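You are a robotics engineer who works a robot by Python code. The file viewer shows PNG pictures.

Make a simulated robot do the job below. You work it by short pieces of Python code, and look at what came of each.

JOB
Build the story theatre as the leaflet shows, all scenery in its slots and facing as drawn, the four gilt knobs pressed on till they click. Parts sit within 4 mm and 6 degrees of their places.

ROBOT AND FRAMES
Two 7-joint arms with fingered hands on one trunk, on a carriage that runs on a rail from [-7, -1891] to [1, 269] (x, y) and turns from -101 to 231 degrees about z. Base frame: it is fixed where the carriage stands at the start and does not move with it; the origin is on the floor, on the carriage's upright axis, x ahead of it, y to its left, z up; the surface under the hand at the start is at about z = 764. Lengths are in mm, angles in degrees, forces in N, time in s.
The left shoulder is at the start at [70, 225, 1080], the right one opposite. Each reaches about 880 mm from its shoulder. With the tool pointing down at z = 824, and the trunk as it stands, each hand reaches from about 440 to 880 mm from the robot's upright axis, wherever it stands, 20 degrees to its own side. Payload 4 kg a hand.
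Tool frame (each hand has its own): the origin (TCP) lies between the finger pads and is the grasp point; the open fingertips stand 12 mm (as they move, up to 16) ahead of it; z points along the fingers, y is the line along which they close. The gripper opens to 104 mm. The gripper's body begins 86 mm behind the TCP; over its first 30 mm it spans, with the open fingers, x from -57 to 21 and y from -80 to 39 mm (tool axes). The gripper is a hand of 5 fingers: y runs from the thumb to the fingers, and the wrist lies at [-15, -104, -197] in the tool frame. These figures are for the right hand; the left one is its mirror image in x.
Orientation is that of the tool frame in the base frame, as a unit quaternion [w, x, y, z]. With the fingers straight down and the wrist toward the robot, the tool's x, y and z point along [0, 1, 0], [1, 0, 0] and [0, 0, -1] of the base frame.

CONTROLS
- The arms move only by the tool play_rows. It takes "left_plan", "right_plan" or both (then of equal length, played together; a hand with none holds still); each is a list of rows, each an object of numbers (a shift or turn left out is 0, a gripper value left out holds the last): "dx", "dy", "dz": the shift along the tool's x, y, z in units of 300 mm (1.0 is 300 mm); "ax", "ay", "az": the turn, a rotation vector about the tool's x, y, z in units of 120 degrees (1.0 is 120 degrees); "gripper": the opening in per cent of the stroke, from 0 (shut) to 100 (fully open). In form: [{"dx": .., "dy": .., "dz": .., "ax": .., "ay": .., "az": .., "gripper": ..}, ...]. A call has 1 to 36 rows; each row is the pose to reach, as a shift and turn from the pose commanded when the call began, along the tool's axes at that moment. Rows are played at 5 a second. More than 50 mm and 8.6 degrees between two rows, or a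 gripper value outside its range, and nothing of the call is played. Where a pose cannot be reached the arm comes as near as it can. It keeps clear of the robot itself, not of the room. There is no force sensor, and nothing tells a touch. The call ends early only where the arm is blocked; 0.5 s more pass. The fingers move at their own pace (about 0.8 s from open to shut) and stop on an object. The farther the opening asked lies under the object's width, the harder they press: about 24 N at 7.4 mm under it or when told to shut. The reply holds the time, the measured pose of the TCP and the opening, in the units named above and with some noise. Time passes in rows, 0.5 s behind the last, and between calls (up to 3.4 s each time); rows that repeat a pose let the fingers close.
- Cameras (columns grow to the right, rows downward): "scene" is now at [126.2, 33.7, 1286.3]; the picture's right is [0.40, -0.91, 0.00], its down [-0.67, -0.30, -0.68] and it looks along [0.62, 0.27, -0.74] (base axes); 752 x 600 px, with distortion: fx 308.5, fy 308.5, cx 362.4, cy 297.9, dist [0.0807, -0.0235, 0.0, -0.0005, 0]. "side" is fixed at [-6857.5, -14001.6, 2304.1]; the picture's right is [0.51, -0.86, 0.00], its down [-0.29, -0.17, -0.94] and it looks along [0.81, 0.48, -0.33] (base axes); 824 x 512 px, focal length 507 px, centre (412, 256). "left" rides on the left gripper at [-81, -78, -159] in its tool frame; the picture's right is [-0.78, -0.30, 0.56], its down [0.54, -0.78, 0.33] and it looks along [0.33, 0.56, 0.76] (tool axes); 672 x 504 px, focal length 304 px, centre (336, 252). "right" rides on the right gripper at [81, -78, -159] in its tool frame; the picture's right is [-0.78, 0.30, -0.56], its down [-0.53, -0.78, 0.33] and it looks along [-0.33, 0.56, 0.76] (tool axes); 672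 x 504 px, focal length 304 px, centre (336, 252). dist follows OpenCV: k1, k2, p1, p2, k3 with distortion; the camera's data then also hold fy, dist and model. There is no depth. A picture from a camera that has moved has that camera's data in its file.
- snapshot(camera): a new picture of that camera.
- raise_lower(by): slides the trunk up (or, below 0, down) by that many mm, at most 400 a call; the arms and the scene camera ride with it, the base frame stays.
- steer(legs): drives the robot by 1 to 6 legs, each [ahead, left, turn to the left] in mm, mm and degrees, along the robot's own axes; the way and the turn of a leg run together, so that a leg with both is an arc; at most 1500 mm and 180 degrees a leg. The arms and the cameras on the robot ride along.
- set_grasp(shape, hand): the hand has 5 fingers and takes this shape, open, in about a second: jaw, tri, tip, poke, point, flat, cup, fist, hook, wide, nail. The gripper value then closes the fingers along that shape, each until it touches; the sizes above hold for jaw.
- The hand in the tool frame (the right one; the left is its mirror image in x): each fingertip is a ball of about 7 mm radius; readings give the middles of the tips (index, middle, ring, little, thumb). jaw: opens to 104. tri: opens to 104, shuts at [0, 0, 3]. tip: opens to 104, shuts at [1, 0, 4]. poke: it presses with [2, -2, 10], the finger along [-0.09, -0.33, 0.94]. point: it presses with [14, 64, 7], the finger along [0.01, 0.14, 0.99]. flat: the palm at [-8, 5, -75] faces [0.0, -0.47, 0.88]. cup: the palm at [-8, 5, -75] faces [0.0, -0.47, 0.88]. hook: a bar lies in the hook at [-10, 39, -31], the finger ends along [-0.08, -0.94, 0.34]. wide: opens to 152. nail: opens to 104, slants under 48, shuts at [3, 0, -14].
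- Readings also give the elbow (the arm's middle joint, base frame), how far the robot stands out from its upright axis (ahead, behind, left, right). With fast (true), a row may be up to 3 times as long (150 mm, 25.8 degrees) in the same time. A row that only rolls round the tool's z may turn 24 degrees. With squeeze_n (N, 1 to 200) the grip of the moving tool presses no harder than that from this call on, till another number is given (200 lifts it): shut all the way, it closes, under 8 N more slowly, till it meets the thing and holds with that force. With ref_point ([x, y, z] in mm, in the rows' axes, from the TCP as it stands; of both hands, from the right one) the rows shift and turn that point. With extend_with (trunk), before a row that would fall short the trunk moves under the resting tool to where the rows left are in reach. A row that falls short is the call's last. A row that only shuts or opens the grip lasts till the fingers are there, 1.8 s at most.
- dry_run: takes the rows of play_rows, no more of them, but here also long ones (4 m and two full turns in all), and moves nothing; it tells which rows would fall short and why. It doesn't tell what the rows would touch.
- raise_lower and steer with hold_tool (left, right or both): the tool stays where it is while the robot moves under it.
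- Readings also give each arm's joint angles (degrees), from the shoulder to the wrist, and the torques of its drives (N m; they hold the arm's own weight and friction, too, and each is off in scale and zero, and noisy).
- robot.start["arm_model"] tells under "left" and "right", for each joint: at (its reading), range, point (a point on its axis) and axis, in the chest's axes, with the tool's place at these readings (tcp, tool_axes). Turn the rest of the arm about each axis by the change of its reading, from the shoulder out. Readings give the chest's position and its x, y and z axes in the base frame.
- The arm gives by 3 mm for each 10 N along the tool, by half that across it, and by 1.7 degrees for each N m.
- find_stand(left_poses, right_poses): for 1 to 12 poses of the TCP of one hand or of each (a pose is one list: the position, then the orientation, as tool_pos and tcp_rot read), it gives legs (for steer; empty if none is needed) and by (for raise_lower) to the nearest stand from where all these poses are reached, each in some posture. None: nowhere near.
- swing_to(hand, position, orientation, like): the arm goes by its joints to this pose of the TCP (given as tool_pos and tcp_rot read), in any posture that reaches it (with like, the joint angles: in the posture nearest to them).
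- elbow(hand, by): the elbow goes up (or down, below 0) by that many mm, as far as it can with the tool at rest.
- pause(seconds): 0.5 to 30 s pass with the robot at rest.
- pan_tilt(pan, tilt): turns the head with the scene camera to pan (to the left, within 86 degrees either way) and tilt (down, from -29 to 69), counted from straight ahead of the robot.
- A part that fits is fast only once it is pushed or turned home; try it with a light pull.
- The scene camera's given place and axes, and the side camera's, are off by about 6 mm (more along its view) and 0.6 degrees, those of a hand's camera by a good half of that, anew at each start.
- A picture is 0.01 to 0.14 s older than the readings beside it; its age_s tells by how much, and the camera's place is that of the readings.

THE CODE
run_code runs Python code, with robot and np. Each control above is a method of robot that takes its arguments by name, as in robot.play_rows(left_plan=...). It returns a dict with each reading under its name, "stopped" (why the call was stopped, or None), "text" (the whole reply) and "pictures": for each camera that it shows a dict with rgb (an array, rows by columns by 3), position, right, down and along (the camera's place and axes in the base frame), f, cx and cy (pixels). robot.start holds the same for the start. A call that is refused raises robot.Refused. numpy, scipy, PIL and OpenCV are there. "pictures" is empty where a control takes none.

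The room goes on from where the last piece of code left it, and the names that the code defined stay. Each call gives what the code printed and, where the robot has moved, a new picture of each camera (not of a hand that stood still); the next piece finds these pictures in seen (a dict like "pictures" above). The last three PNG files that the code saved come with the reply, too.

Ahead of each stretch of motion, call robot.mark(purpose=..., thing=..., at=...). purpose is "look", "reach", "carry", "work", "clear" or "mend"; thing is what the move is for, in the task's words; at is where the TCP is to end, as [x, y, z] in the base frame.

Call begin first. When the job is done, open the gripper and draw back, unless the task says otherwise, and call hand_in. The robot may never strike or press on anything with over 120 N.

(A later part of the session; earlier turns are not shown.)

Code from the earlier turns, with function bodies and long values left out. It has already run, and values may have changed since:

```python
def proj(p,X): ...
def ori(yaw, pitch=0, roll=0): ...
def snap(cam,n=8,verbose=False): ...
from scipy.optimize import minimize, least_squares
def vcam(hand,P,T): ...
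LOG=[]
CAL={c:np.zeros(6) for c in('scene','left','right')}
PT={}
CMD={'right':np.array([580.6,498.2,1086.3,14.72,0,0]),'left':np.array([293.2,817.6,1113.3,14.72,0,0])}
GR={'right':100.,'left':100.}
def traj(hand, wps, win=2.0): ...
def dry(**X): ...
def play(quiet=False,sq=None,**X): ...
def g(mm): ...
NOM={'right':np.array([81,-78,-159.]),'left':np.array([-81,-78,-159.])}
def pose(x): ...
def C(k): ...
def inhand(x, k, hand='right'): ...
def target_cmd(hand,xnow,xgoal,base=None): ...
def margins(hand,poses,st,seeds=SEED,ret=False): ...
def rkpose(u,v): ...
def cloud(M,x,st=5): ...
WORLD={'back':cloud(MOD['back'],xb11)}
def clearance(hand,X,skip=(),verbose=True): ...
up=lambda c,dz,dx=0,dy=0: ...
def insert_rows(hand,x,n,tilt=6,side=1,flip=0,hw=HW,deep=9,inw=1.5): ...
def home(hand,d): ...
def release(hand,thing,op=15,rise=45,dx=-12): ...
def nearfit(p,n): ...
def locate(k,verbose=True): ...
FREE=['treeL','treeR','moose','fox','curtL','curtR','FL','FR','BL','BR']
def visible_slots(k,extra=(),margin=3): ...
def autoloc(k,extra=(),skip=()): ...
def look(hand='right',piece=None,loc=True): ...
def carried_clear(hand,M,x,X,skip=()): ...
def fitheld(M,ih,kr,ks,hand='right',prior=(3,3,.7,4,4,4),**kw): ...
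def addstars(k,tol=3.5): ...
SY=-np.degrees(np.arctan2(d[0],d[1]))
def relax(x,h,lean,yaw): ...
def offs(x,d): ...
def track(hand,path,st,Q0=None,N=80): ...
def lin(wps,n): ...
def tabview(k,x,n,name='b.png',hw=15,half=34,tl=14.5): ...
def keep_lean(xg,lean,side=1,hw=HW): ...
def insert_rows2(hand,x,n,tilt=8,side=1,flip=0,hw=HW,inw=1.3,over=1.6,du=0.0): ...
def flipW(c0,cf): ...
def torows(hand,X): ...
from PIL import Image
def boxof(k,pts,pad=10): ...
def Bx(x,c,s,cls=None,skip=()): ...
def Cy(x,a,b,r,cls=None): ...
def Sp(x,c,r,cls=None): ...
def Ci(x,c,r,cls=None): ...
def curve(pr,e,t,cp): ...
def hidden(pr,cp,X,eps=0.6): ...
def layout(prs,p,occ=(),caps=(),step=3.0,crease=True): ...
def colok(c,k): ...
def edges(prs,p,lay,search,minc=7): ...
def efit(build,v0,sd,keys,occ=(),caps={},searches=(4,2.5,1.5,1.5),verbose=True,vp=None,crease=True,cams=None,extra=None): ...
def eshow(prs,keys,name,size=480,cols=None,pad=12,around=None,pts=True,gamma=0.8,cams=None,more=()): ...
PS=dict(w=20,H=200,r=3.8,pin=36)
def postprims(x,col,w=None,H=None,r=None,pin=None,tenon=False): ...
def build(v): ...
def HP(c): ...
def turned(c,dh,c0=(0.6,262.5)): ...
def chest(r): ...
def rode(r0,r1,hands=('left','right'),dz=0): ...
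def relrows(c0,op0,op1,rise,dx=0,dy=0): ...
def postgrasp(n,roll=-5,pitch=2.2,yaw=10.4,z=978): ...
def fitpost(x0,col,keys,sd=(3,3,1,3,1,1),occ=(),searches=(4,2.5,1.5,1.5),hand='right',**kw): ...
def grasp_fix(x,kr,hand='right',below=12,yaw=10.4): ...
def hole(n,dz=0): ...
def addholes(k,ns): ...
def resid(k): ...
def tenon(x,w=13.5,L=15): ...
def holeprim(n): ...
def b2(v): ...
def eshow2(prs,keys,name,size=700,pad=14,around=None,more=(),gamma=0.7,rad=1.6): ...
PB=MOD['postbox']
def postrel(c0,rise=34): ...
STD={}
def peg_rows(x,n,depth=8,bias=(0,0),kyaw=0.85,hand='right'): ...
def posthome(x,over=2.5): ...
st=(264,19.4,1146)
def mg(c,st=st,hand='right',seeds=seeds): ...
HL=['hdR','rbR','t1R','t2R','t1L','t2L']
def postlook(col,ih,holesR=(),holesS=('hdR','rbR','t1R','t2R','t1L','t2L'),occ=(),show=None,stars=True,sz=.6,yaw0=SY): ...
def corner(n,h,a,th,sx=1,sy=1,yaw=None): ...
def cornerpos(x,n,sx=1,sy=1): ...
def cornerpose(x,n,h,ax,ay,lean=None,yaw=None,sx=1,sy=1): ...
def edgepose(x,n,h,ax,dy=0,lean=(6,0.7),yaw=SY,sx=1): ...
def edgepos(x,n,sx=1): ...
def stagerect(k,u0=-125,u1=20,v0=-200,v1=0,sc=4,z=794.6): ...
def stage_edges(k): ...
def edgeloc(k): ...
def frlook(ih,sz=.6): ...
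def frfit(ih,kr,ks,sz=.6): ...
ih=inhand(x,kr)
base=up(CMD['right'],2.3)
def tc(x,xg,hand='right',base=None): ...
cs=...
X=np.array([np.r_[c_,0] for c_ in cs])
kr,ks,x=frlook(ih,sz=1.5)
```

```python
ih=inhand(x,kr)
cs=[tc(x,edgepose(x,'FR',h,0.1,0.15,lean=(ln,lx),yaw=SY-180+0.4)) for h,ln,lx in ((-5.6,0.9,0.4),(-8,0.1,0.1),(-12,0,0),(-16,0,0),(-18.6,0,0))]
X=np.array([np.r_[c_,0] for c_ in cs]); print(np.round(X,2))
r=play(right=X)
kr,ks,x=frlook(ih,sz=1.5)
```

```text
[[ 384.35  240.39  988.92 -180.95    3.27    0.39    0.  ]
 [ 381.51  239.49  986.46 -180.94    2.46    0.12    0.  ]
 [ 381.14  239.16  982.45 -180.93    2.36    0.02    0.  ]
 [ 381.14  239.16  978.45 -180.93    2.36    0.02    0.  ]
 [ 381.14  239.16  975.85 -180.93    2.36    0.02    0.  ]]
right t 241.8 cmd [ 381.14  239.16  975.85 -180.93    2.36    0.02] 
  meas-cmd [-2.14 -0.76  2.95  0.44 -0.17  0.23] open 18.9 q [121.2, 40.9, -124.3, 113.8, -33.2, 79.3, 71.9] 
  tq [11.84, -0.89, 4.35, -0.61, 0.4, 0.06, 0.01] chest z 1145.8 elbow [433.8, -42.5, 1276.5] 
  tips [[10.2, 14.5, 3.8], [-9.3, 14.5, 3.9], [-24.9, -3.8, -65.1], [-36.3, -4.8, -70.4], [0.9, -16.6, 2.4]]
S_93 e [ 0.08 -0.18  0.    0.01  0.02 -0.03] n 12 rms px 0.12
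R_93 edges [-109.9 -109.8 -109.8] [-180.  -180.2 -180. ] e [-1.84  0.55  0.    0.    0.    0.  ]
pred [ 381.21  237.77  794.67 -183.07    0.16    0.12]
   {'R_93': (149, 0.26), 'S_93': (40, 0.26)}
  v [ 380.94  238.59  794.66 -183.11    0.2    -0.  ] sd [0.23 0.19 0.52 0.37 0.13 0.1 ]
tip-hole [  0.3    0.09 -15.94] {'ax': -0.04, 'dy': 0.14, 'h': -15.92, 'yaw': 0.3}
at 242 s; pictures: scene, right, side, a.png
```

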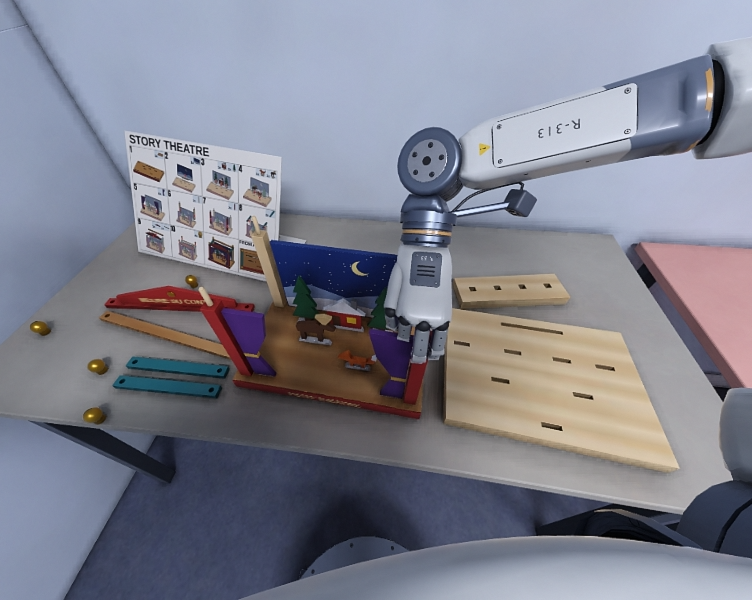

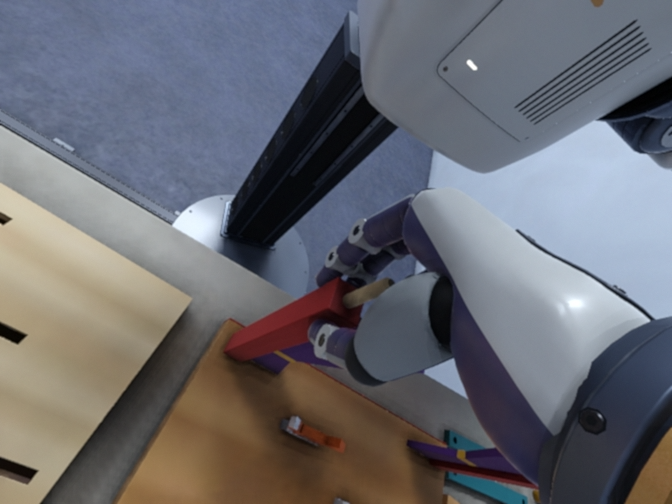

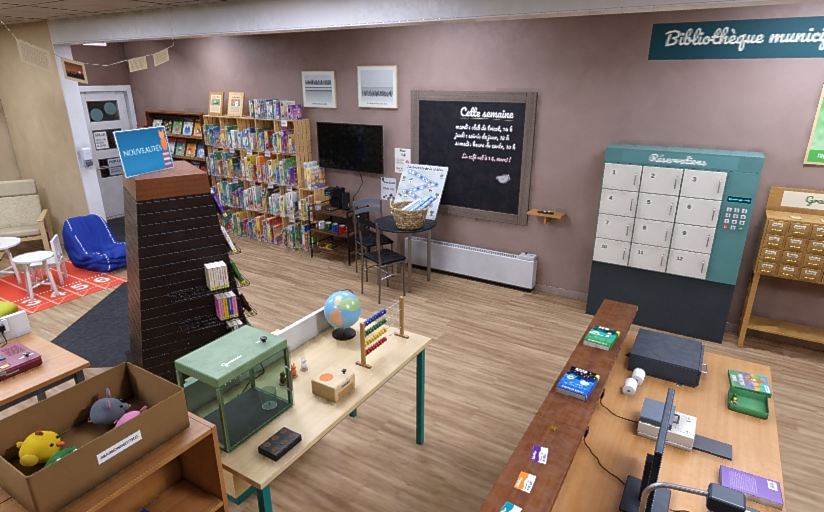

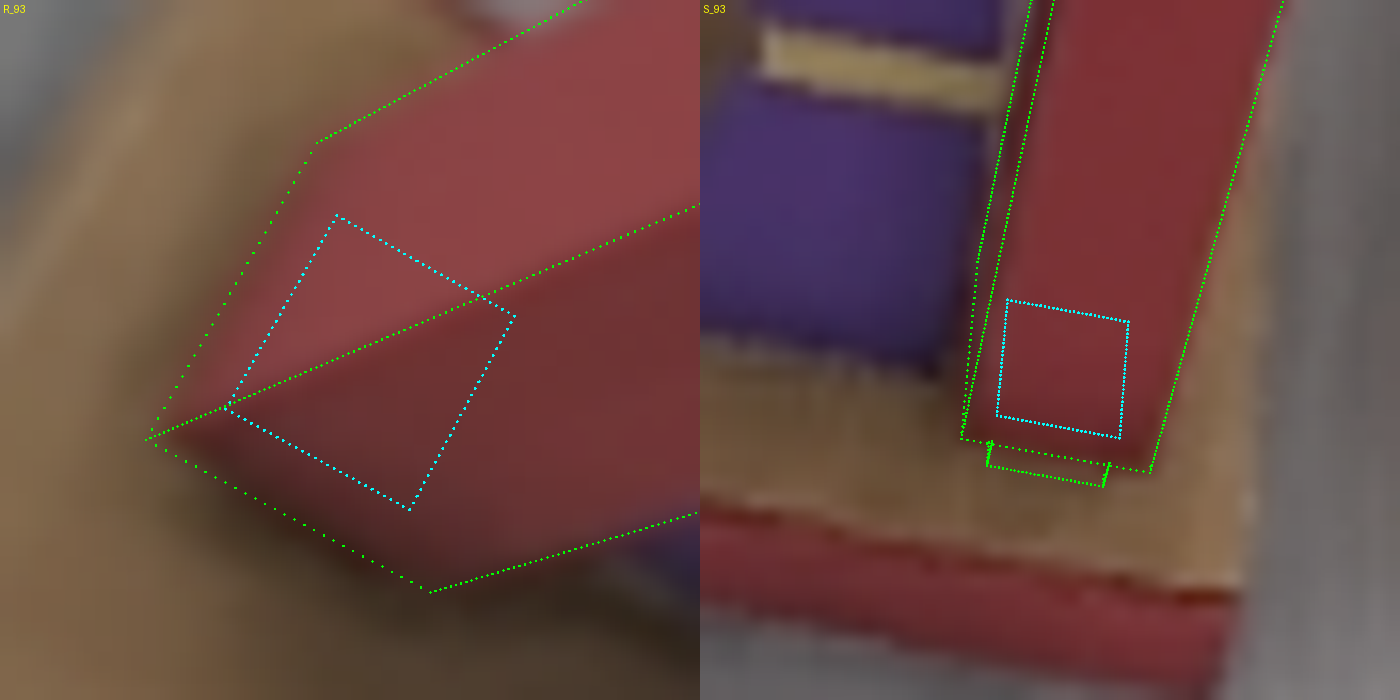

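```python
PS['w']=21.7
def beamprims(x,L,w,t,d,r,col):
    return [Bx(x,(0,0,-t/2),(w,L,t),col),Ci(x,(0,d/2,0),r),Ci(x,(0,-d/2,0),r)]
def mid(a,b):
    A,B=PT[a],PT[b]; d=A-B; return np.r_[(A+B)/2,np.degrees(np.arctan2(-d[0],d[1])),0,0],np.linalg.norm(d)
BX={}
addholes('L3',['hdR','rbR','t1R','t2R','t1L','t2L','hdL','rbL']); locate('L3')
keys=['R_67','R_68','R_74','R_76','R_85','L3','S_47','S_86']
for n,col in (('t1','teal'),('t2','teal'),('rb','nat')):
    x0,d=mid(n+'L',n+'R')
    f=lambda v:beamprims(np.r_[v[:4],0,0],*v[4:9],col)
    v=efit(f,np.r_[x0[:4],d+24,23,12,d,4.3],[2,2,.5,2,5,3,2,2,1],keys,searches=(3,2,1.5))
    BX[n]=v
eshow(sum([beamprims(np.r_[BX[n][:4],0,0],*BX[n][4:9],None) for n in BX],[]),['R_76','L3'],'a.png',size=900)
ims=[]
for k,P in [('R_53',(630,793,780)),('R_76',(630,793,780)),('R_49',(630,793,780)),('L3',(297,795,780)),('L3',(385,857,780)),('S_86',(297,795,780))]:
    p=C(k); u=np.ravel(proj(p,np.array(P,float))); hf=26
    ims.append(Image.fromarray((255*(p['rgb']/255.)**0.7).astype('uint8')).crop((int(u[0])-hf,int(u[1])-hf,int(u[0])+hf,int(u[1])+hf)).resize((520,520),Image.BICUBIC))
W_=Image.new('RGB',(1560,1040)); [W_.paste(im,(520*(i%3),520*(i//3))) for i,im in enumerate(ims)]; W_.save('b.png')
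```

```text
L3 e [ 0.19  0.49  0.55  0.06 -0.05  0.03] n 8 rms px 0.06
   {'R_67': (95, 0.36), 'R_68': (87, 0.35), 'R_74': (115, 0.19), 'R_76': (106, 0.14), 'R_85': (73, 0.65), 'L3': (155, 0.17), 'S_47': (118, 0.18), 'S_86': (118, 0.2)}
  v [360.84 704.99 776.42   0.18 201.82  21.89  11.37 176.11   4.31] sd [0.03 0.14 0.18 0.03 0.34 0.07 0.37 0.3  0.06]
   {'R_67': (199, 0.08), 'R_68': (185, 0.08), 'R_74': (127, 0.15), 'R_76': (121, 0.15), 'R_85': (144, 0.07), 'L3': (156, 0.1), 'S_47': (110, 0.17), 'S_86': (113, 0.17)}
  v [402.23 707.39 776.63  -0.25 201.15  21.92  11.58 175.61   4.33] sd [0.03 0.08 0.17 0.02 0.26 0.05 0.25 0.18 0.06]
   {'R_67': (158, 0.11), 'R_68': (155, 0.14), 'R_74': (138, 0.19), 'R_76': (137, 0.19), 'R_85': (138, 0.08), 'L3': (200, 0.11), 'S_47': (153, 0.18), 'S_86': (139, 0.2)}
  v [476.25 772.91 776.35 -11.33 342.22  22.13  11.08 316.02   4.18] sd [0.1  0.19 0.23 0.02 0.46 0.07 0.21 0.41 0.07]
at 242 s; pictures: a.png, b.png
```

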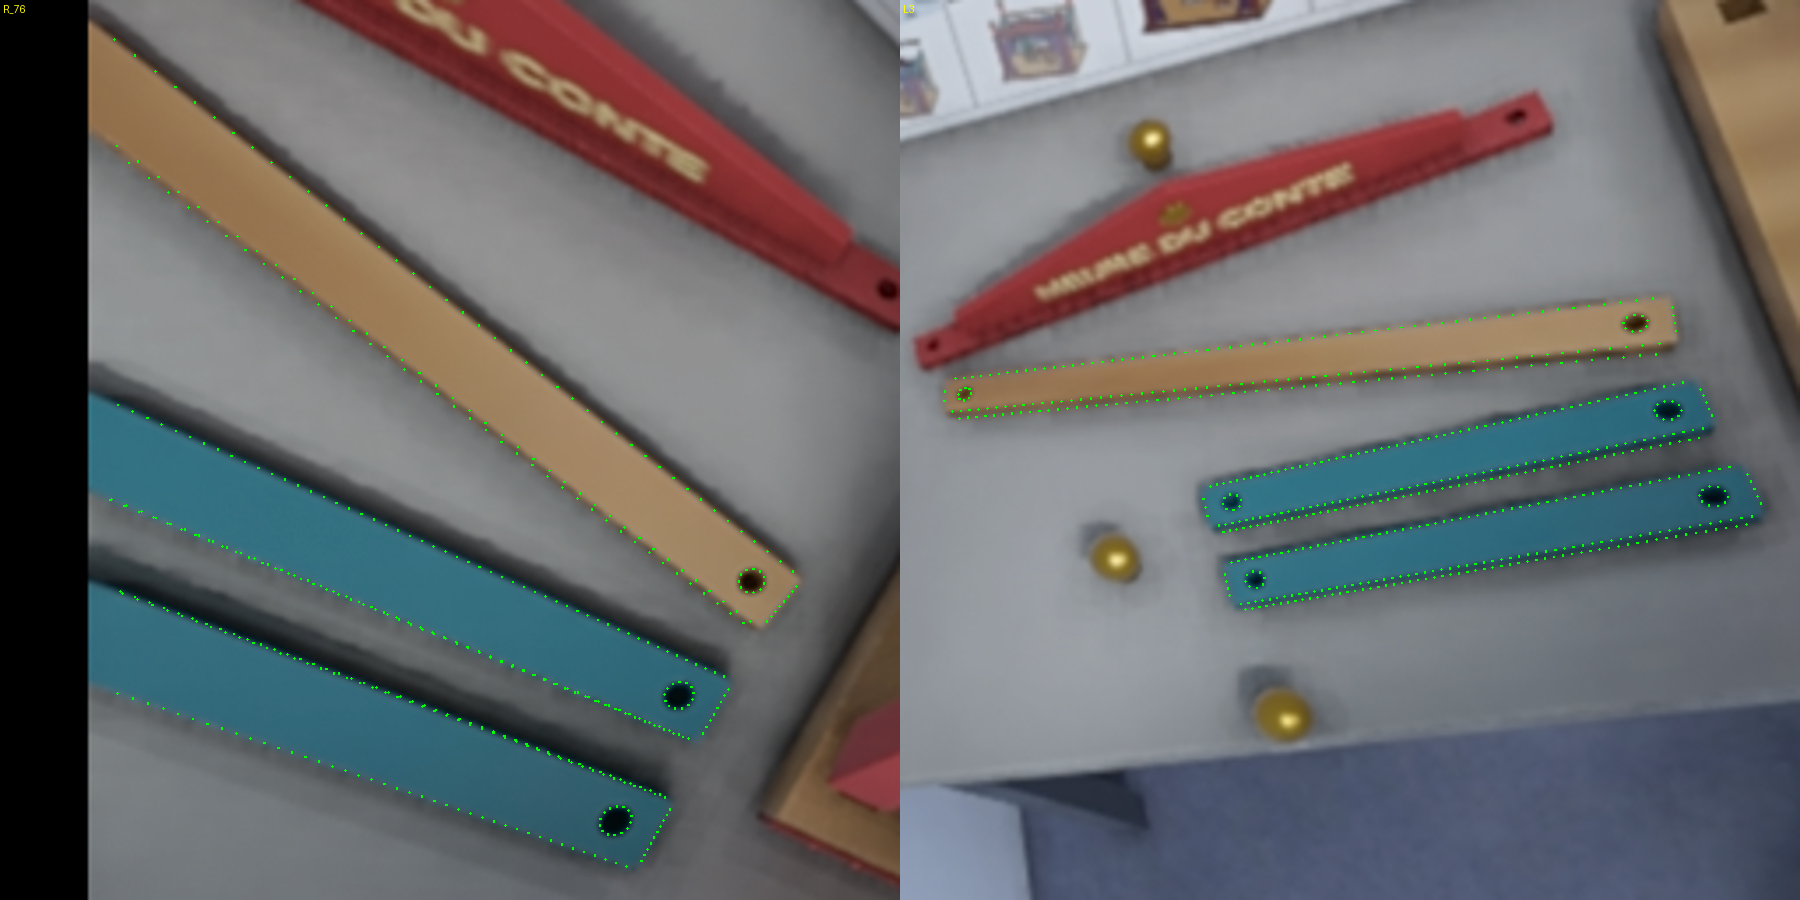

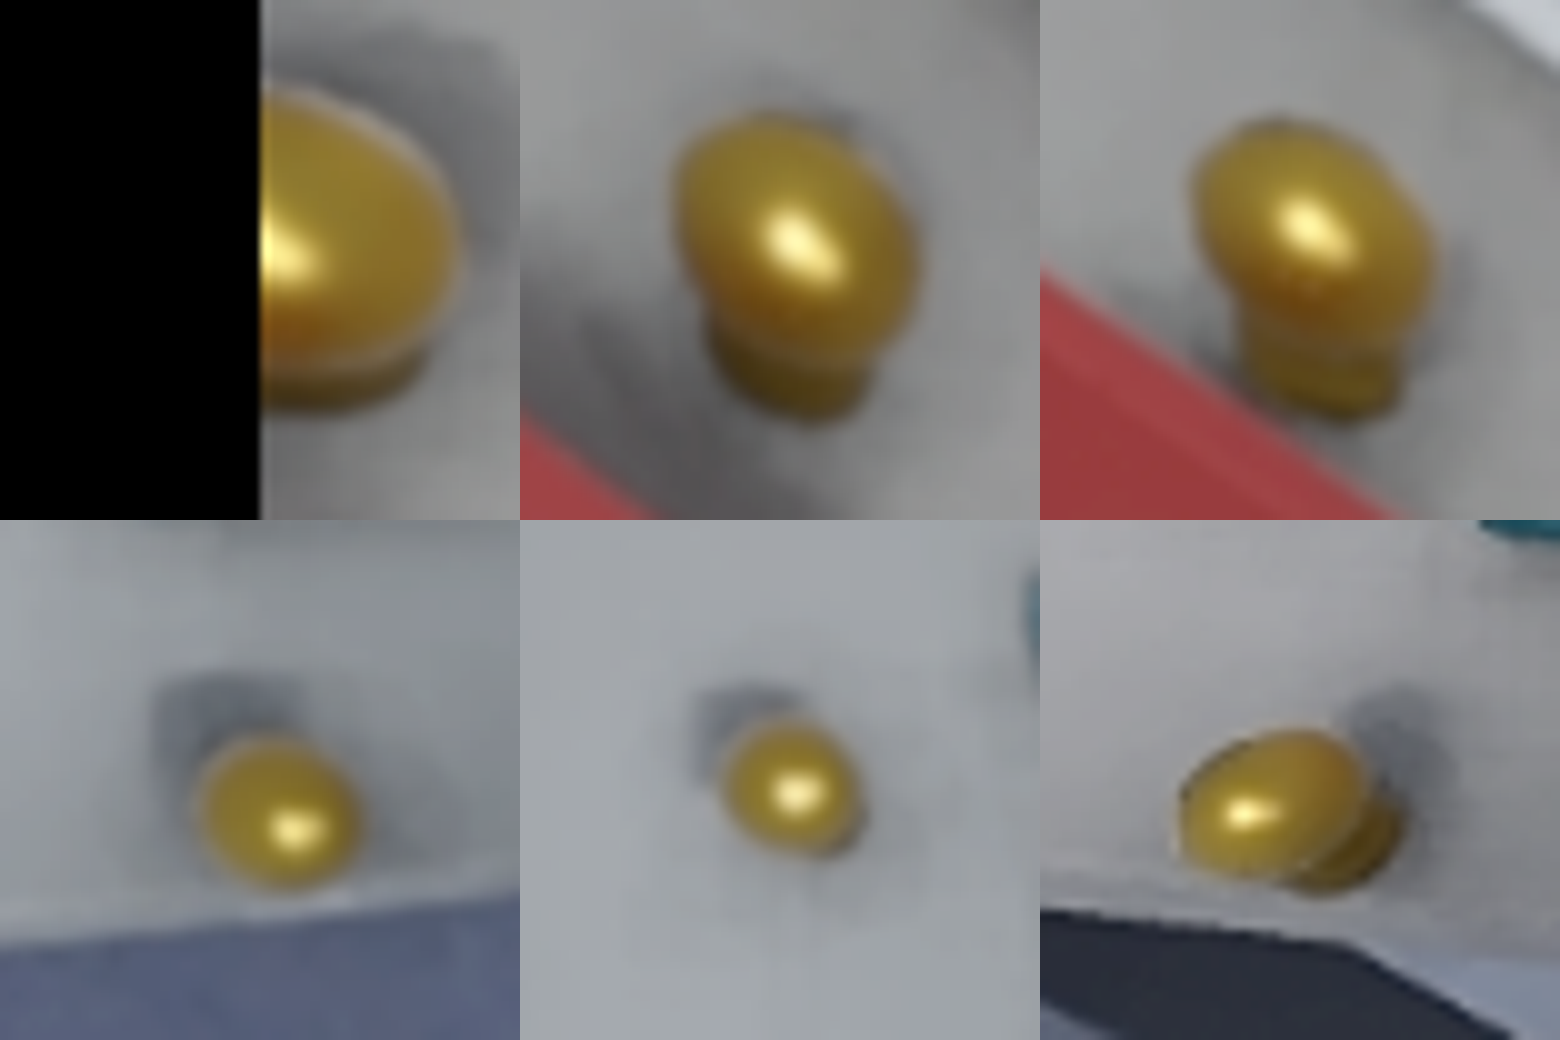

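```python
def knobprims(x,R=None,hc=None,rn=None):
    R=R or KS['R']; hc=hc or KS['hc']; rn=rn or KS['rn']
    return [Sp(x,(0,0,hc),R,'gold'),Cy(x,(0,0,0),(0,0,hc-R*0.7),rn,'gold')]
KS=dict(R=12,hc=22,rn=9)
KN={'k1':(297,795),'k2':(385,857),'k3':(462,1040),'k4':(630,793)}
def goldc(k,P,rad=22):
    p=C(k); u=np.ravel(proj(p,np.array(P,float))); H,W_=p['rgb'].shape[:2]
    if not(8<u[0]<W_-8 and 8<u[1]<H-8): return None
    a=p['rgb'].astype(float); yy,xx=np.mgrid[:H,:W_]; m=(np.hypot(xx-u[0],yy-u[1])<rad)&(a[...,0]>1.6*a[...,2])&(a[...,1]>1.35*a[...,2])&(a[...,1]>0.68*a[...,0])
    return None if m.sum()<30 else np.array([xx[m].mean(),yy[m].mean()])
kk=['S0','S1','S2','S_47','S_86','L3','L1','L2','R1','R_48','R_49','R_67','R_74','R_76','R_85']
KV={}
for n,P in KN.items():
    ob=[(k,goldc(k,(*P,785))) for k in kk]; ob=[(k,u) for k,u in ob if u is not None]
    s=least_squares(lambda X:np.concatenate([np.ravel(proj(C(k),X))-u for k,u in ob]),np.r_[P,785.],loss='cauchy')
    e={k:round(float(np.linalg.norm(np.ravel(proj(C(k),s.x))-u)),1) for k,u in ob}; print(n,np.round(s.x,1),e); KV[n]=[k for k in e if e[k]<3.5]; KN[n]=s.x
for n in KN:
    f=lambda v:knobprims(np.r_[v[:2],764.7,0,0,0],*v[2:])
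    v=efit(f,np.r_[KN[n][:2],12,22,9],[3,3,2,4,2],KV[n],searches=(3,2,1.5)); KN[n]=v
ims=[]
for k in ['R_85','R_76','L3','S_86','L1','L2']:
    p=C(k); uv=proj(p,np.array([PT['hdL']+[0,20,0],PT['hdR']-[0,20,0],(PT['hdL']+PT['hdR'])/2+[0,0,60]])); b=(int(uv[:,0].min())-15,int(uv[:,1].min())-15,int(uv[:,0].max())+15,int(uv[:,1].max())+15)
    im=Image.fromarray((255*(p['rgb']/255.)**0.7).astype('uint8')).crop(b); s=min(900/im.width,480/im.height); ims.append(im.resize((int(im.width*s),int(im.height*s)),Image.BICUBIC))
W_=Image.new('RGB',(1800,1440)); [W_.paste(im,(900*(i%2),480*(i//2))) for i,im in enumerate(ims)]; W_.save('a.png')
```

```text
k1 [292.3 794.  780.4] {'S0': 0.2, 'S1': 0.3, 'S2': 0.2, 'S_47': 0.2, 'S_86': 0.3, 'L3': 0.5, 'L1': 0.3}
k2 [383.1 856.3 780. ] {'S0': 0.1, 'S1': 0.2, 'S2': 0.2, 'S_47': 0.2, 'S_86': 0.2, 'L3': 0.4, 'L1': 0.5, 'L2': 0.5}
k3 [ 456.8 1038.4  780. ] {'S0': 0.1, 'S1': 0.1, 'S_47': 0.1, 'S_86': 0.1, 'L3': 0.3, 'L1': 0.1, 'L2': 0.2}
k4 [632.3 793.7 781.1] {'S0': 1.5, 'S1': 0.3, 'S2': 0.8, 'S_47': 0.2, 'S_86': 0.4, 'L3': 1.1, 'L1': 1.0, 'L2': 0.3, 'R1': 0.4, 'R_48': 1.0, 'R_49': 0.7, 'R_67': 0.3, 'R_74': 1.1, 'R_76': 0.3, 'R_85': 0.5}
   {'S0': (21, 0.32), 'S1': (16, 0.2), 'S2': (28, 0.33), 'S_47': (22, 0.26), 'S_86': (22, 0.29), 'L3': (24, 0.65), 'L1': (28, 0.28)}
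  v [291.72 793.06  12.    21.7    9.03] sd [0.11 0.19 0.07 0.3  0.32]
   {'S0': (18, 0.25), 'S1': (13, 0.11), 'S2': (24, 0.2), 'S_47': (20, 0.22), 'S_86': (20, 0.34), 'L3': (20, 0.38), 'L1': (23, 0.32), 'L2': (25, 0.37)}
  v [382.37 855.    11.99  21.26   8.57] sd [0.14 0.23 0.08 0.33 0.3 ]
   {'S0': (16, 0.22), 'S1': (12, 0.16), 'S_47': (20, 0.22), 'S_86': (20, 0.24), 'L3': (13, 0.36), 'L1': (16, 0.4), 'L2': (18, 0.69)}
  v [ 456.3  1037.45   12.03   21.33    8.84] sd [0.27 0.56 0.12 0.53 0.4 ]
   {'S0': (12, 0.11), 'S1': (12, 0.29), 'S2': (16, 0.39), 'S_47': (13, 0.16), 'S_86': (14, 0.23), 'L3': (18, 0.43), 'L1': (18, 0.32), 'L2': (17, 0.52), 'R1': (29, 0.56), 'R_48': (30, 0.36), 'R_49': (32, 0.53), 'R_67': (26, 0.37), 'R_74': (33, 0.38), 'R_76': (34, 0.37), 'R_85': (28, 0.33)}
  v [630.51 793.07  12.1   20.88   8.97] sd [0.21 0.13 0.05 0.28 0.18]
at 242 s; pictures: a.png
```

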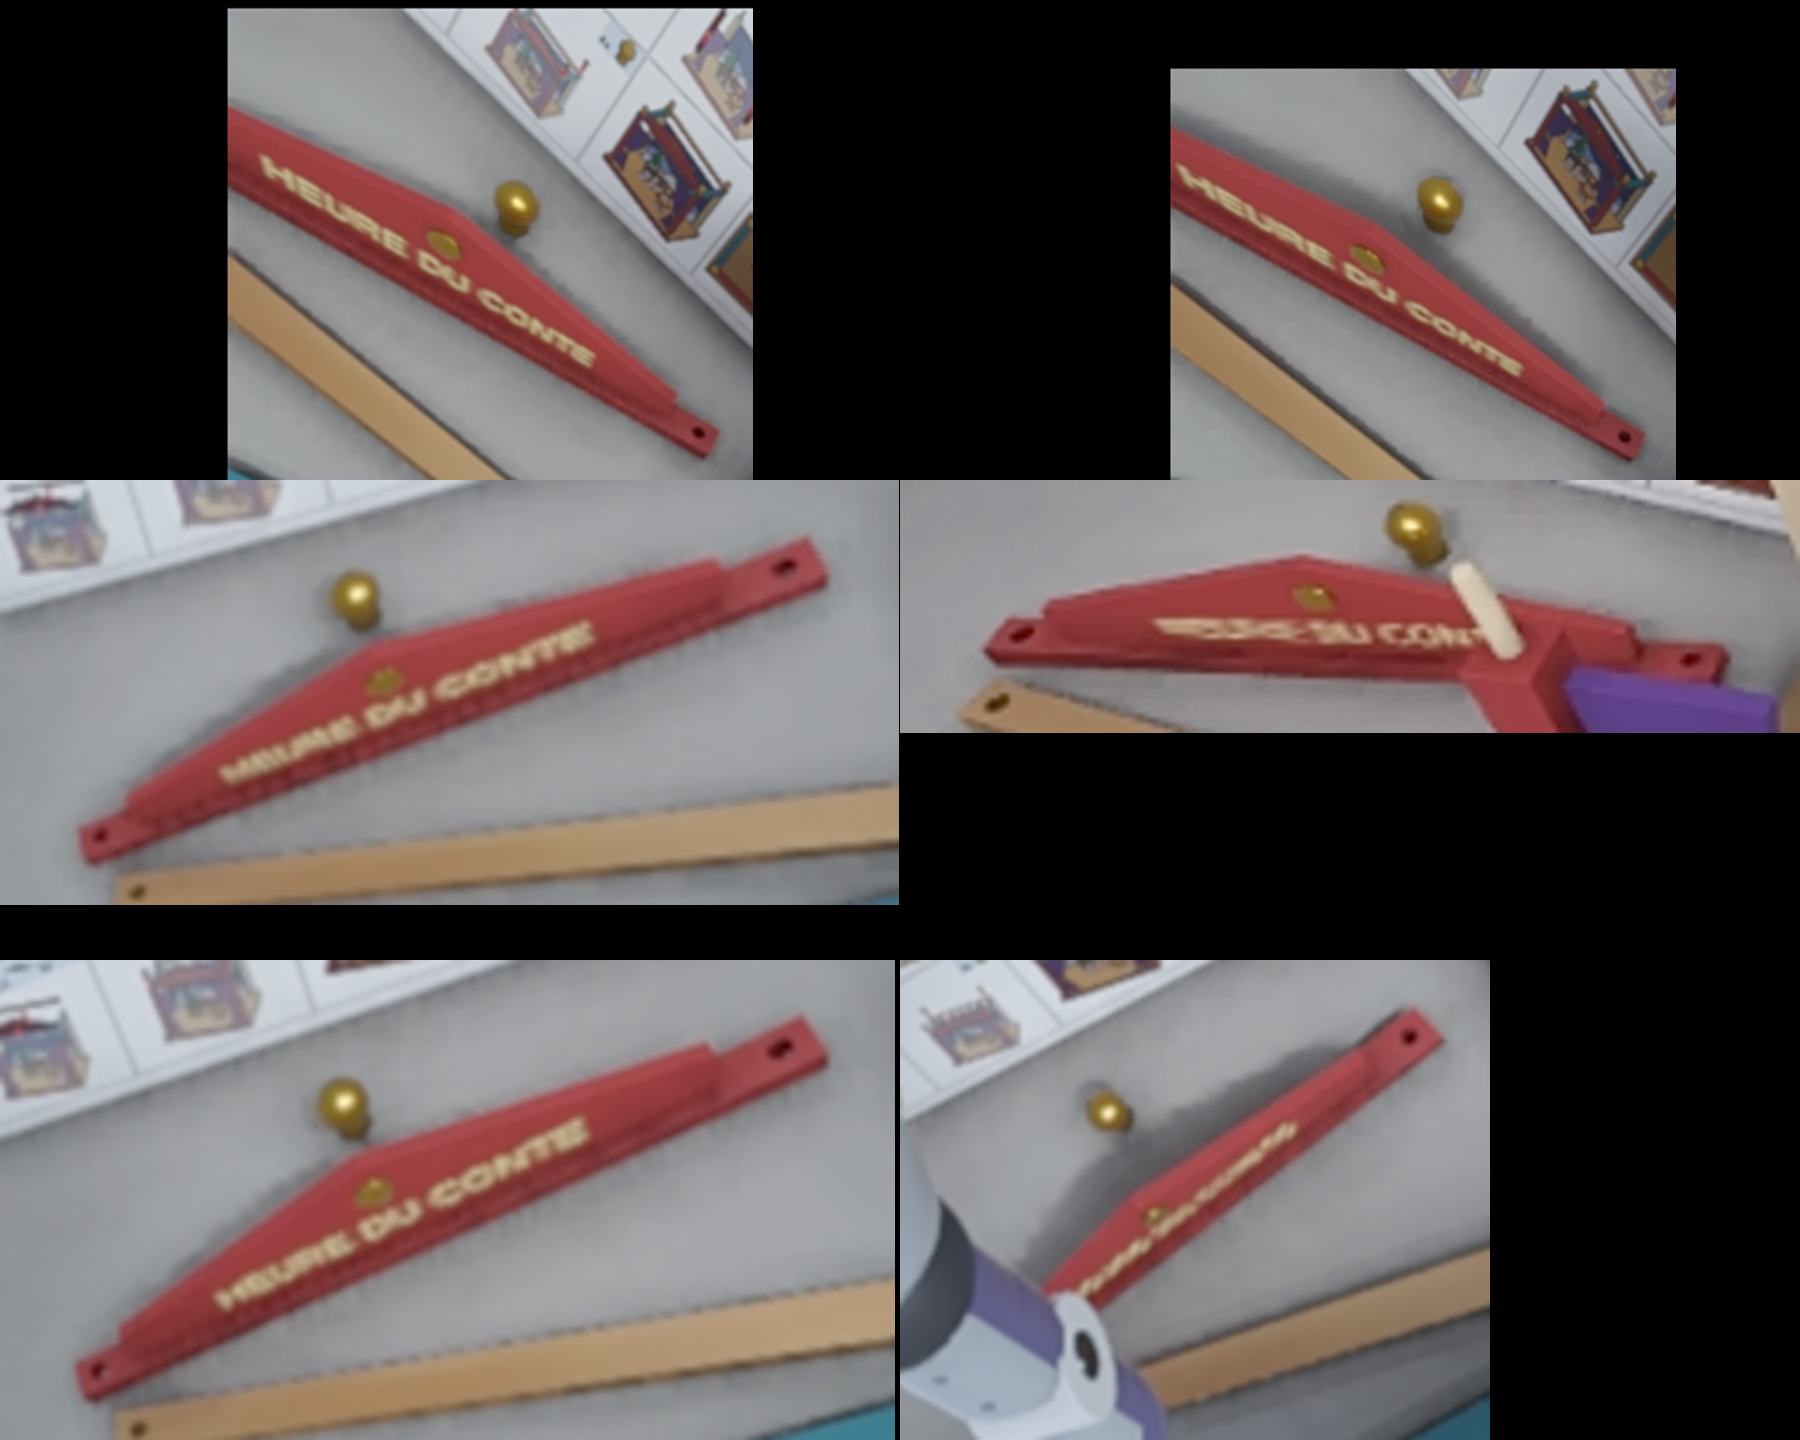

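```python
KS.update(R=12.0,hc=21.3,rn=8.9)
def hdprims(x,a=None,hs=None,ha=None,tp=None,u=None,L=342,d=316):
    a=a or HS['a']; hs=hs or HS['hs']; ha=ha or HS['ha']; tp=tp or HS['tp']; u=HS['u'] if u is None else u
    o=[Bx(x,(0,0,-6),(22,L,12),'red'),Ci(x,(0,d/2,0),4.3),Ci(x,(0,-d/2,0),4.3)]
    P,R=pose(x); th=np.arctan2(ha-hs,a); Ls=np.hypot(a,ha-hs)
    for s in (1,-1):
        Rl=np.array([[1,0,0],[0,np.cos(th),s*np.sin(th)],[0,-s*np.sin(th),np.cos(th)]])
        c=np.array([u,s*a/2,(ha+hs)/2])-Rl[:,2]*6
        o.append(dict(t='box',c=P+R@c,R=R@Rl,h=np.array([tp/2,Ls/2,6]),cls='red',skip=('bot',)))
    o.append(Bx(x,(u,0,hs/2-1),(tp-.2,2*a,hs-2),'occ')); o.append(Bx(x,(u,0,(ha+hs)/4),(tp-.2,a,(ha+hs)/2-1),'occ'))
    return o
HS=dict(a=135,hs=16,ha=48,tp=9,u=0)
x0,d=mid('hdL','hdR')
keys=['R_85','R_76','R_74','R_67','R_49','L3','S_47','L1']
v=efit(lambda v:hdprims(np.r_[v[:4],0,0],*v[4:]),np.r_[x0[:4],135,16,48,9,0.01],[1,1,.3,.5,8,6,10,3,3],keys,searches=(7,4,2,1.5))
HS.update(a=v[4],hs=v[5],ha=v[6],tp=v[7],u=v[8]); BX['hd']=np.r_[v[:4],342,22,12,316,4.3]
eshow(hdprims(np.r_[v[:4],0,0]),['R_85','L3'],'a.png',size=900)
rL=LOG[-1]; print(rL['left_joint angles'],rL['left_elbow'],CMD['left'])
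```

```text
{'R_85': (265, 0.18), 'R_76': (254, 0.37), 'R_74': (259, 0.28), 'R_67': (275, 0.19), 'R_49': (240, 0.22), 'L3': (230, 0.25), 'S_47': (176, 0.27), 'L1': (235, 0.31)}
  v [559.13 786.59 776.84   3.97 134.82  20.1   58.01   8.38  -0.1 ] sd [0.13 0.1  0.21 0.02 0.42 0.35 0.31 0.07 0.21]
[8.9, 94.6, 31.5, 107.3, 94.9, -91.9, 19.7] [-111.0, 821.5, 1185.7] [ 248.3   838.77 1183.3    19.35    0.      0.  ]
at 242 s; pictures: a.png
```

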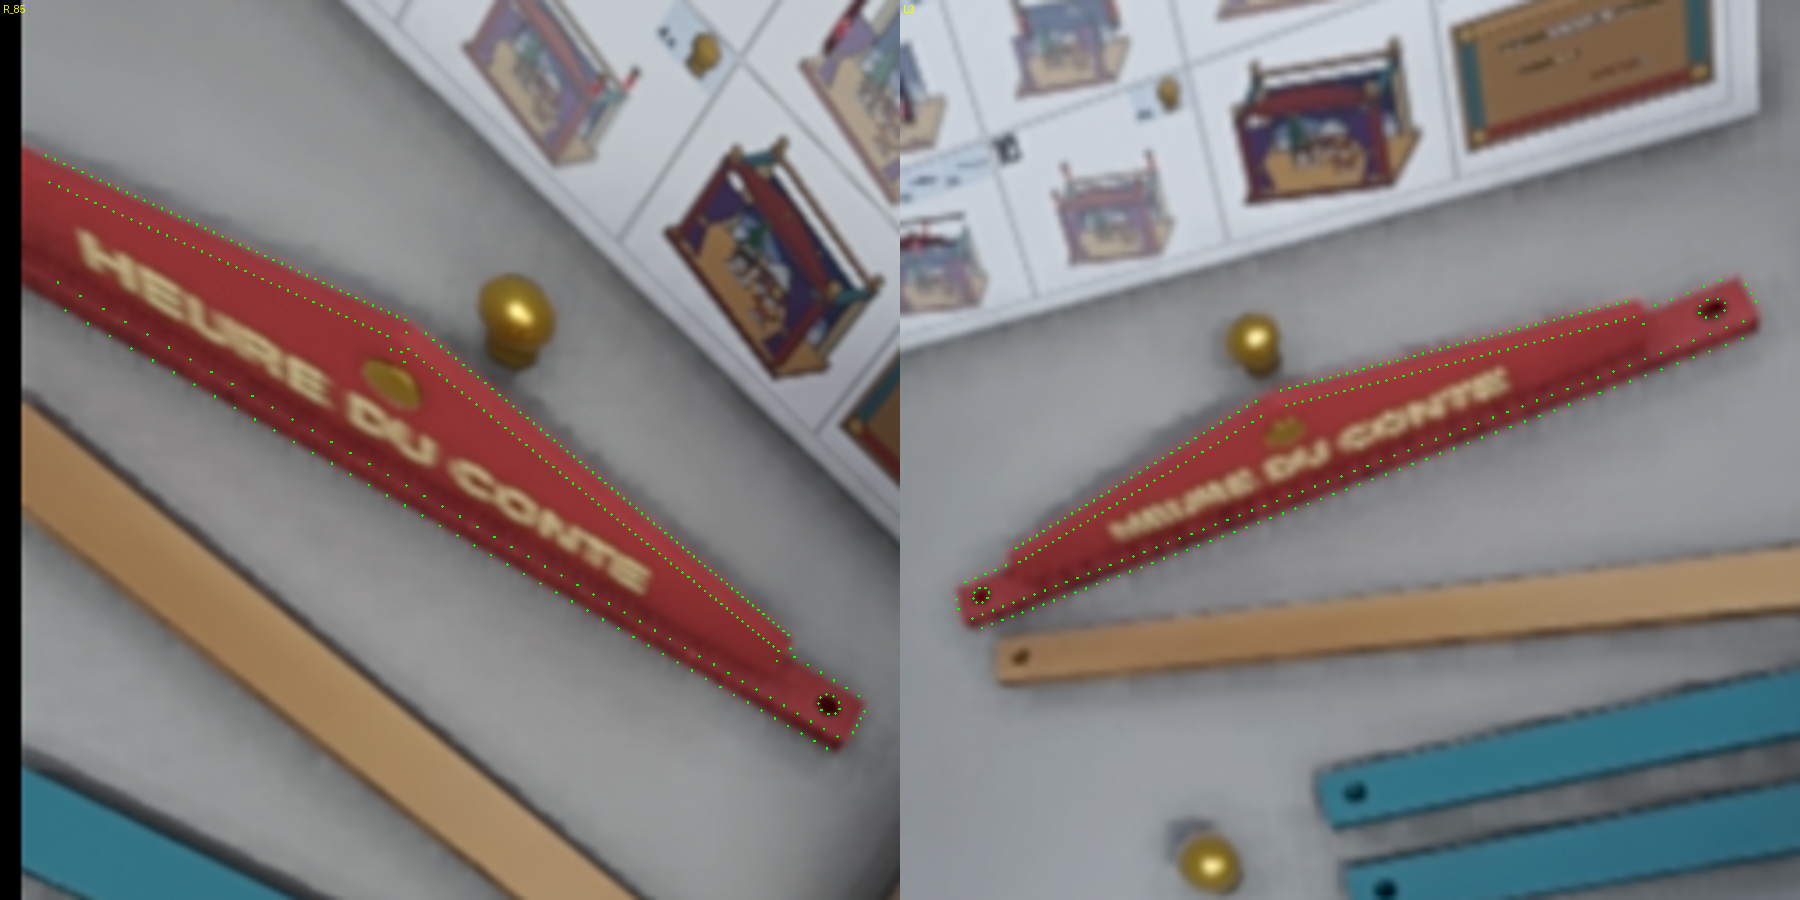

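```python
SL=np.array([[9,94,31,107,95,-92,20],[20,70,20,90,100,-80,0],[40,100,60,100,100,-80,60],[0,60,20,100,110,-90,-50],[10,100,30,110,60,-90,100],[10,100,30,110,120,-90,-100]],float)
LP={'t1':(361,705,774,0),'t1f':(361,705,774,180),'t2':(402,707,774,0),'tL+':(487,548,1004,86.6),'tL-':(487,548,1004,-93.4),'tR+':(468,233,1004,86.6),'tR-':(468,233,1004,-93.4),
'rb':(476,773,774,-11.3),'rbP':(565,386,1016,-3.4),'hd':(559,787,815,4),'hdP':(390,396,1060,-3.4),'hdPup':(390,396,1110,-3.4)}
print(list(LP))
for z in (1050,1146,1250):
  for h in (-10,0,10,19.4,30):
    print(z,h,np.round(margins('left',[HP(np.r_[c,0,0]) for c in LP.values()],(264,h,z),seeds=SL),0))
for n,c in LP.items(): print(n,mg(np.r_[c,0,0],st=(264,19.4,1146),hand='left',seeds=SL))
```

```text
['t1', 't1f', 't2', 'tL+', 'tL-', 'tR+', 'tR-', 'rb', 'rbP', 'hd', 'hdP', 'hdPup']
1050 -10 [11. 15. 15.  8. 25. 12. 34. 38. 26. 46.  7. 14.]
1050 0 [12. 12. 18.  2. 19.  9. 35. 43. 30. 53. 13. 12.]
1050 10 [16.  8. 23. 13. 20.  2. 33. 48. 32. 46. 19.  3.]
1050 19.4 [ 22.   9.  29.  15.  19. -94.  21.  50.  34.  46.  25.  31.]
1050 30 [ 29.   7.  37.  16.  17. -99.   8.  47.  21.  48.  32.  33.]
1146 -10 [ 18.  15.  23.  11.  30.   6.  33.  44.  24.  51. -57.   1.]
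1146 0 [20. 14. 25. 11. 25. 11. 41. 49. 30. 57.  2.  7.]
1146 10 [23. 15. 29. 16. 26.  2. 36. 55. 32. 56.  9. 14.]
1146 19.4 [ 29.  11.  35.  18.  25. -91.  23.  59.  35.  55.  16.  20.]
1146 30 [ 36.   5.  43.  19.  23. -99.  10.  58.  22.  45.  24.  28.]
1250 -10 [ 32.  12.  36.  12.  33.  -4.  33.  51.  23.  59. -99. -99.]
1250 0 [ 33.  12.  38.  12.  31.   3.  42.  61.  30.  68. -30. -15.]
1250 10 [36. 10. 42. 15. 30.  2. 35. 67. 32. 66.  5.  6.]
1250 19.4 [ 41.   6.  48.  17.  29. -97.  24.  65.  35.  55.  12.  13.]
1250 30 [ 48.   2.  56.  18.  27. -99.  10.  52.  22.  38.  20.  21.]
t1 (29, [7, 55, -20, 115, 46, -60, 15])
t1f (11, [82, 38, -108, 77, 101, -101, -161])
t2 (35, [20, 55, -32, 109, 47, -58, 17])
tL+ (18, [120, 14, -119, 94, 94, -97, 138])
tL- (25, [85, 33, -71, 77, 116, -90, -66])
tR+ (-91, [115, -23, -106, 62, 106, -110, 151])
tR- (23, [86, 0, -75, 81, 104, -73, -34])
rb (59, [38, 48, -38, 82, 67, -56, -15])
rbP (35, [90, 14, -78, 93, 60, -80, 56])
hd (55, [51, 38, -41, 70, 54, -60, 1])
hdP (16, [111, 28, -87, 128, 76, -82, 80])
hdPup (20, [118, 28, -85, 124, 84, -82, 77])
at 242 s; pictures: none, as the robot has not moved
```

```python
WORLD['pFR']=cloud(PB,hole('FR'))
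if 'FR' in FREE: FREE.remove('FR')
pins=np.array([np.r_[PT['st_'+n][:2],1025] for n in ('FR','BR','FL','BL')])
qn=np.array([[121.2, 40.9, -124.3, 113.8, -33.2, 79.3, 71.9]]); sd_=np.vstack([qn,[[100,60,-100,100,-20,60,120],[90,70,-80,90,0,50,100]]])
for c in [(560,20,1080,-270,35,0),(540,0,1090,-270,30,0),(520,10,1090,-260,35,0),(560,0,1100,-255,35,0),(520,0,1080,-280,35,0),(560,0,1090,-240,35,-15)]:
    c=np.array(c,float); p=vcam('right',c[:3],ori(*c[3:]))
    print(c,mg(c,seeds=sd_),np.round(p['position']),np.round(proj(p,pins)).astype(int).tolist())
print(np.round(ori(-270,35,0),2))
```

```text
[ 560.   20. 1080. -270.   35.    0.] (38, [87, 92, -81, 88, -20, 77, 101]) [ 479. -133. 1165.] [[165, 147], [293, 237], [238, 132], [307, 185]]
[ 540.    0. 1090. -270.   30.    0.] (34, [90, 95, -80, 90, -26, 81, 106]) [ 459. -145. 1188.] [[194, 148], [310, 232], [259, 122], [324, 175]]
[ 520.   10. 1090. -260.   35.    0.] (27, [87, 93, -79, 88, -19, 88, 99]) [ 467. -155. 1175.] [[231, 191], [335, 273], [290, 175], [349, 223]]
[ 560.    0. 1100. -255.   35.    0.] (17, [101, 83, -93, 73, -18, 98, 96]) [ 522. -169. 1185.] [[223, 185], [320, 267], [293, 179], [349, 227]]
[ 520.    0. 1080. -280.   35.    0.] (42, [102, 105, -93, 101, -25, 70, 108]) [ 414. -137. 1165.] [[162, 149], [294, 230], [213, 114], [287, 168]]
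[ 560.    0. 1090. -240.   35.  -15.] (15, [99, 83, -93, 73, -17, 100, 81]) [ 526. -179. 1153.] [[246, 178], [321, 277], [307, 195], [351, 252]]
[[-1.   -0.   -0.  ]
 [-0.    0.82  0.57]
 [ 0.    0.57 -0.82]]
at 242 s; pictures: none, as the robot has not moved
```

```python
c0=CMD['right'].copy()
park=np.array([550,10,1085,-272,33,0.])
Xr=postrel(c0,rise=36)
sv=CMD['right'].copy(); svg=GR['right']; CMD['right']=Xr[-1,:6].copy(); GR['right']=Xr[-1,6]
c1=CMD['right'].copy()
X2=traj('right',[(np.r_[c1[0],c1[1]-16,1046,c1[3:]],g(40),20),(np.array([420,130,1075,-205,10,0.]),g(40),30),(park,g(40),30)])
CMD['right']=sv; GR['right']=svg
X=np.vstack([Xr[:-1],X2[1:]]); print(np.round(X,0)); print(clearance('right',X[2:]))
d=dry(right=X); assert 'every row' in d['text']
robot.mark(purpose='clear',thing='red post',at=[float(v) for v in park[:3]])
r=play(right=X)
kr,ks=look('right')
```

```text
[[ 381.  239.  977. -181.    2.    0.   27.]
 [ 381.  239.  978. -181.    2.    0.   34.]
 [ 381.  239.  982. -181.    2.    0.   37.]
 [ 381.  239.  992. -181.    2.    0.   37.]
 [ 381.  239. 1005. -181.    2.    0.   38.]
 [ 381.  231. 1028. -181.    2.    0.   38.]
 [ 384.  219. 1043. -183.    3.    0.   38.]
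 [ 392.  198. 1054. -187.    4.    0.   38.]
 [ 402.  173. 1062. -194.    6.    0.   38.]
 [ 413.  148. 1069. -201.    9.    0.   38.]
 [ 425.  128. 1074. -207.   11.    0.   38.]
 [ 438.  113. 1076. -215.   13.    0.   38.]
 [ 452.  100. 1077. -222.   16.    0.   38.]
 [ 466.   87. 1079. -229.   18.    0.   38.]
 [ 481.   74. 1080. -236.   21.    0.   38.]
 [ 495.   61. 1081. -243.   23.    0.   38.]
 [ 509.   48. 1082. -251.   26.    0.   38.]
 [ 523.   35. 1083. -258.   28.    0.   38.]
 [ 537.   22. 1084. -265.   31.    0.   38.]
 [ 546.   13. 1085. -270.   32.    0.   38.]
 [ 550.   10. 1085. -272.   33.    0.   38.]]
clearance (mm,row,part): {'curtR': (14.1, 0, 2), 'pFR': (5.6, 0, 0)}
{'back': (120.9, 0, 6), 'house': (173.6, 0, 4), 'treeR': (120.1, 0, 5), 'treeL': (243.7, 0, 4), 'fox': (139.5, 0, 4), 'moose': (187.4, 0, 4), 'curtR': (14.1, 0, 2), 'curtL': (191.3, 0, 8), 'pBL': (284.7, 0, 13), 'pBR': (103.7, 0, 13), 'pFL': (252.6, 0, 12), 'pFR': (5.6, 0, 0)}
21 rows: every row is in reach
right fingertips at the last pose, as now bent (base frame): [[541.0, 25.0, 1091.0], [560.0, 25.0, 1091.0], [574.0, -29.0, 1139.0], [586.0, -33.0, 1143.0], [549.0, -3.0, 1076.0]]
right t 247.1 cmd [ 550.   10. 1085. -272.   33.    0.] 
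  meas-cmd [-0.1   0.9   1.2   0.62 -0.37 -0.19] open 40.6 q [130.8, 94.8, -118.7, 89.7, -26.9, 79.4, 107.0] 
  tq [4.58, -7.81, 6.81, -0.03, 1.39, -0.34, 0.03] chest z 1145.1 elbow [251.1, -245.8, 1130.9] 
  tips [[9.6, 26.6, 4.0], [-9.3, 27.5, 3.9], [-24.5, -6.3, -55.0], [-35.8, -8.2, -61.8], [0.3, -27.5, 1.4]]
at 247 s; pictures: scene, right, side
```

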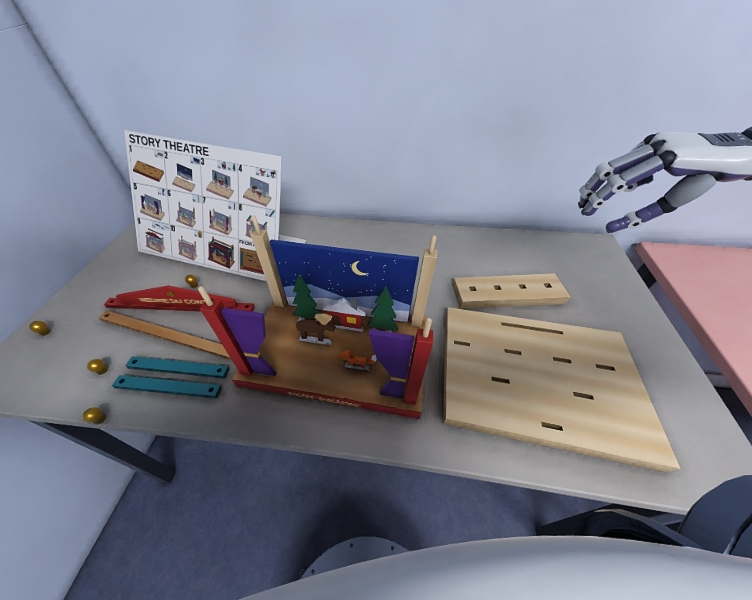

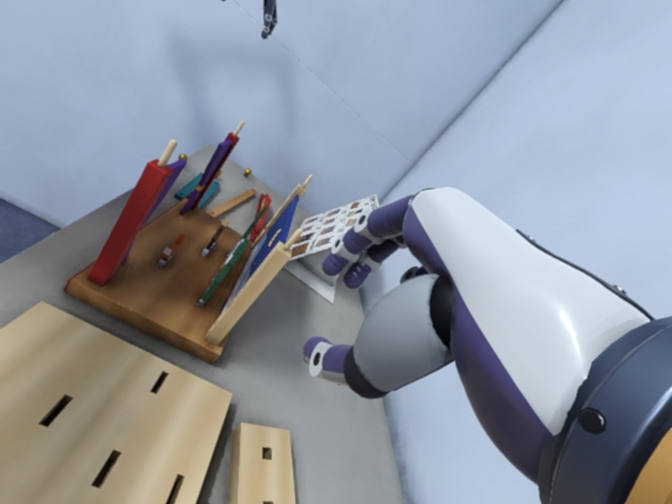

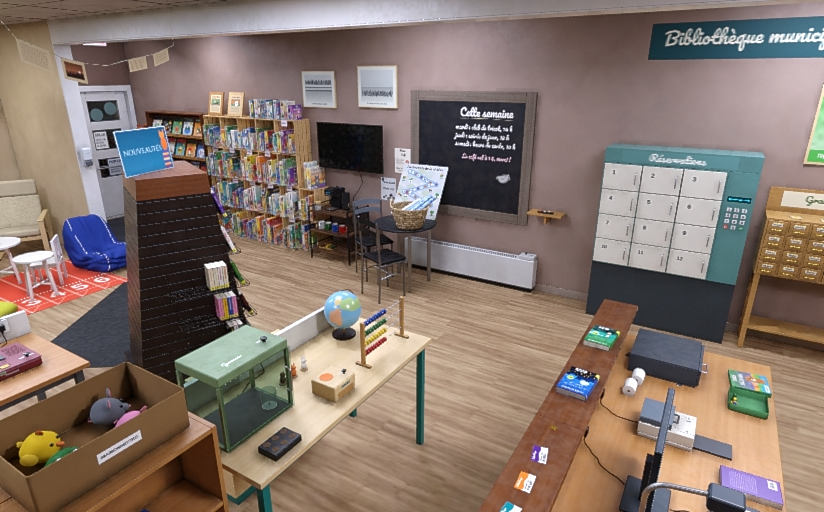

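```python
from PIL import Image
for cam in ['scene','left','right']:
    p=snap(cam,4); Image.fromarray(np.clip(p['rgb'],0,255).astype(np.uint8)).resize((p['rgb'].shape[1]*2,p['rgb'].shape[0]*2),Image.LANCZOS).save(f'cur_{cam}.png')
print(CAL, NOM, st, SL)
print(BX, KN, KS, HS, STD, HL)
```

```text
{'scene': array([ 2.89,  4.73,  3.82, -0.41, -0.23,  0.33]), 'left': array([ 0.46,  3.93, -1.98, -0.28,  0.43, -0.12]), 'right': array([-1.5 ,  2.91,  4.32,  0.11, -0.09, -0.13])} {'right': array([  81.,  -78., -159.]), 'left': array([ -81.,  -78., -159.])} (264, 19.4, 1146) [[   9.   94.   31.  107.   95.  -92.   20.]
 [  20.   70.   20.   90.  100.  -80.    0.]
 [  40.  100.   60.  100.  100.  -80.   60.]
 [   0.   60.   20.  100.  110.  -90.  -50.]
 [  10.  100.   30.  110.   60.  -90.  100.]
 [  10.  100.   30.  110.  120.  -90. -100.]]
{'t1': array([360.84, 704.99, 776.42,   0.18, 201.82,  21.89,  11.37, 176.11,   4.31]), 't2': array([402.23, 707.39, 776.63,  -0.25, 201.15,  21.92,  11.58, 175.61,   4.33]), 'rb': array([476.25, 772.91, 776.35, -11.33, 342.22,  22.13,  11.08, 316.02,   4.18]), 'hd': array([559.13, 786.59, 776.84,   3.97, 342.  ,  22.  ,  12.  , 316.  ,   4.3 ])} {'k1': array([291.72, 793.06,  12.  ,  21.7 ,   9.03]), 'k2': array([382.37, 855.  ,  11.99,  21.26,   8.57]), 'k3': array([ 456.3 , 1037.45,   12.03,   21.33,    8.84]), 'k4': array([630.51, 793.07,  12.1 ,  20.88,   8.97])} {'R': 12.0, 'hc': 21.3, 'rn': 8.9} {'a': np.float64(134.81664638084152), 'hs': np.float64(20.09670470796641), 'ha': np.float64(58.00980493402978), 'tp': np.float64(8.382353542801619), 'u': np.float64(-0.099285477347372)} {'BL': array([575.03, 543.42, 794.54,  -3.1 ,  -0.13,  -0.06]), 'BR': array([556.95, 228.18, 794.79,  -3.81,  -0.02,   0.07]), 'FL': array([399.42, 553.22, 793.69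,  -2.17,  -0.07,  -0.04])} ['hdR', 'rbR', 't1R', 't2R', 't1L', 't2L']
at 247 s; pictures: cur_scene.png, cur_left.png, cur_right.png
```

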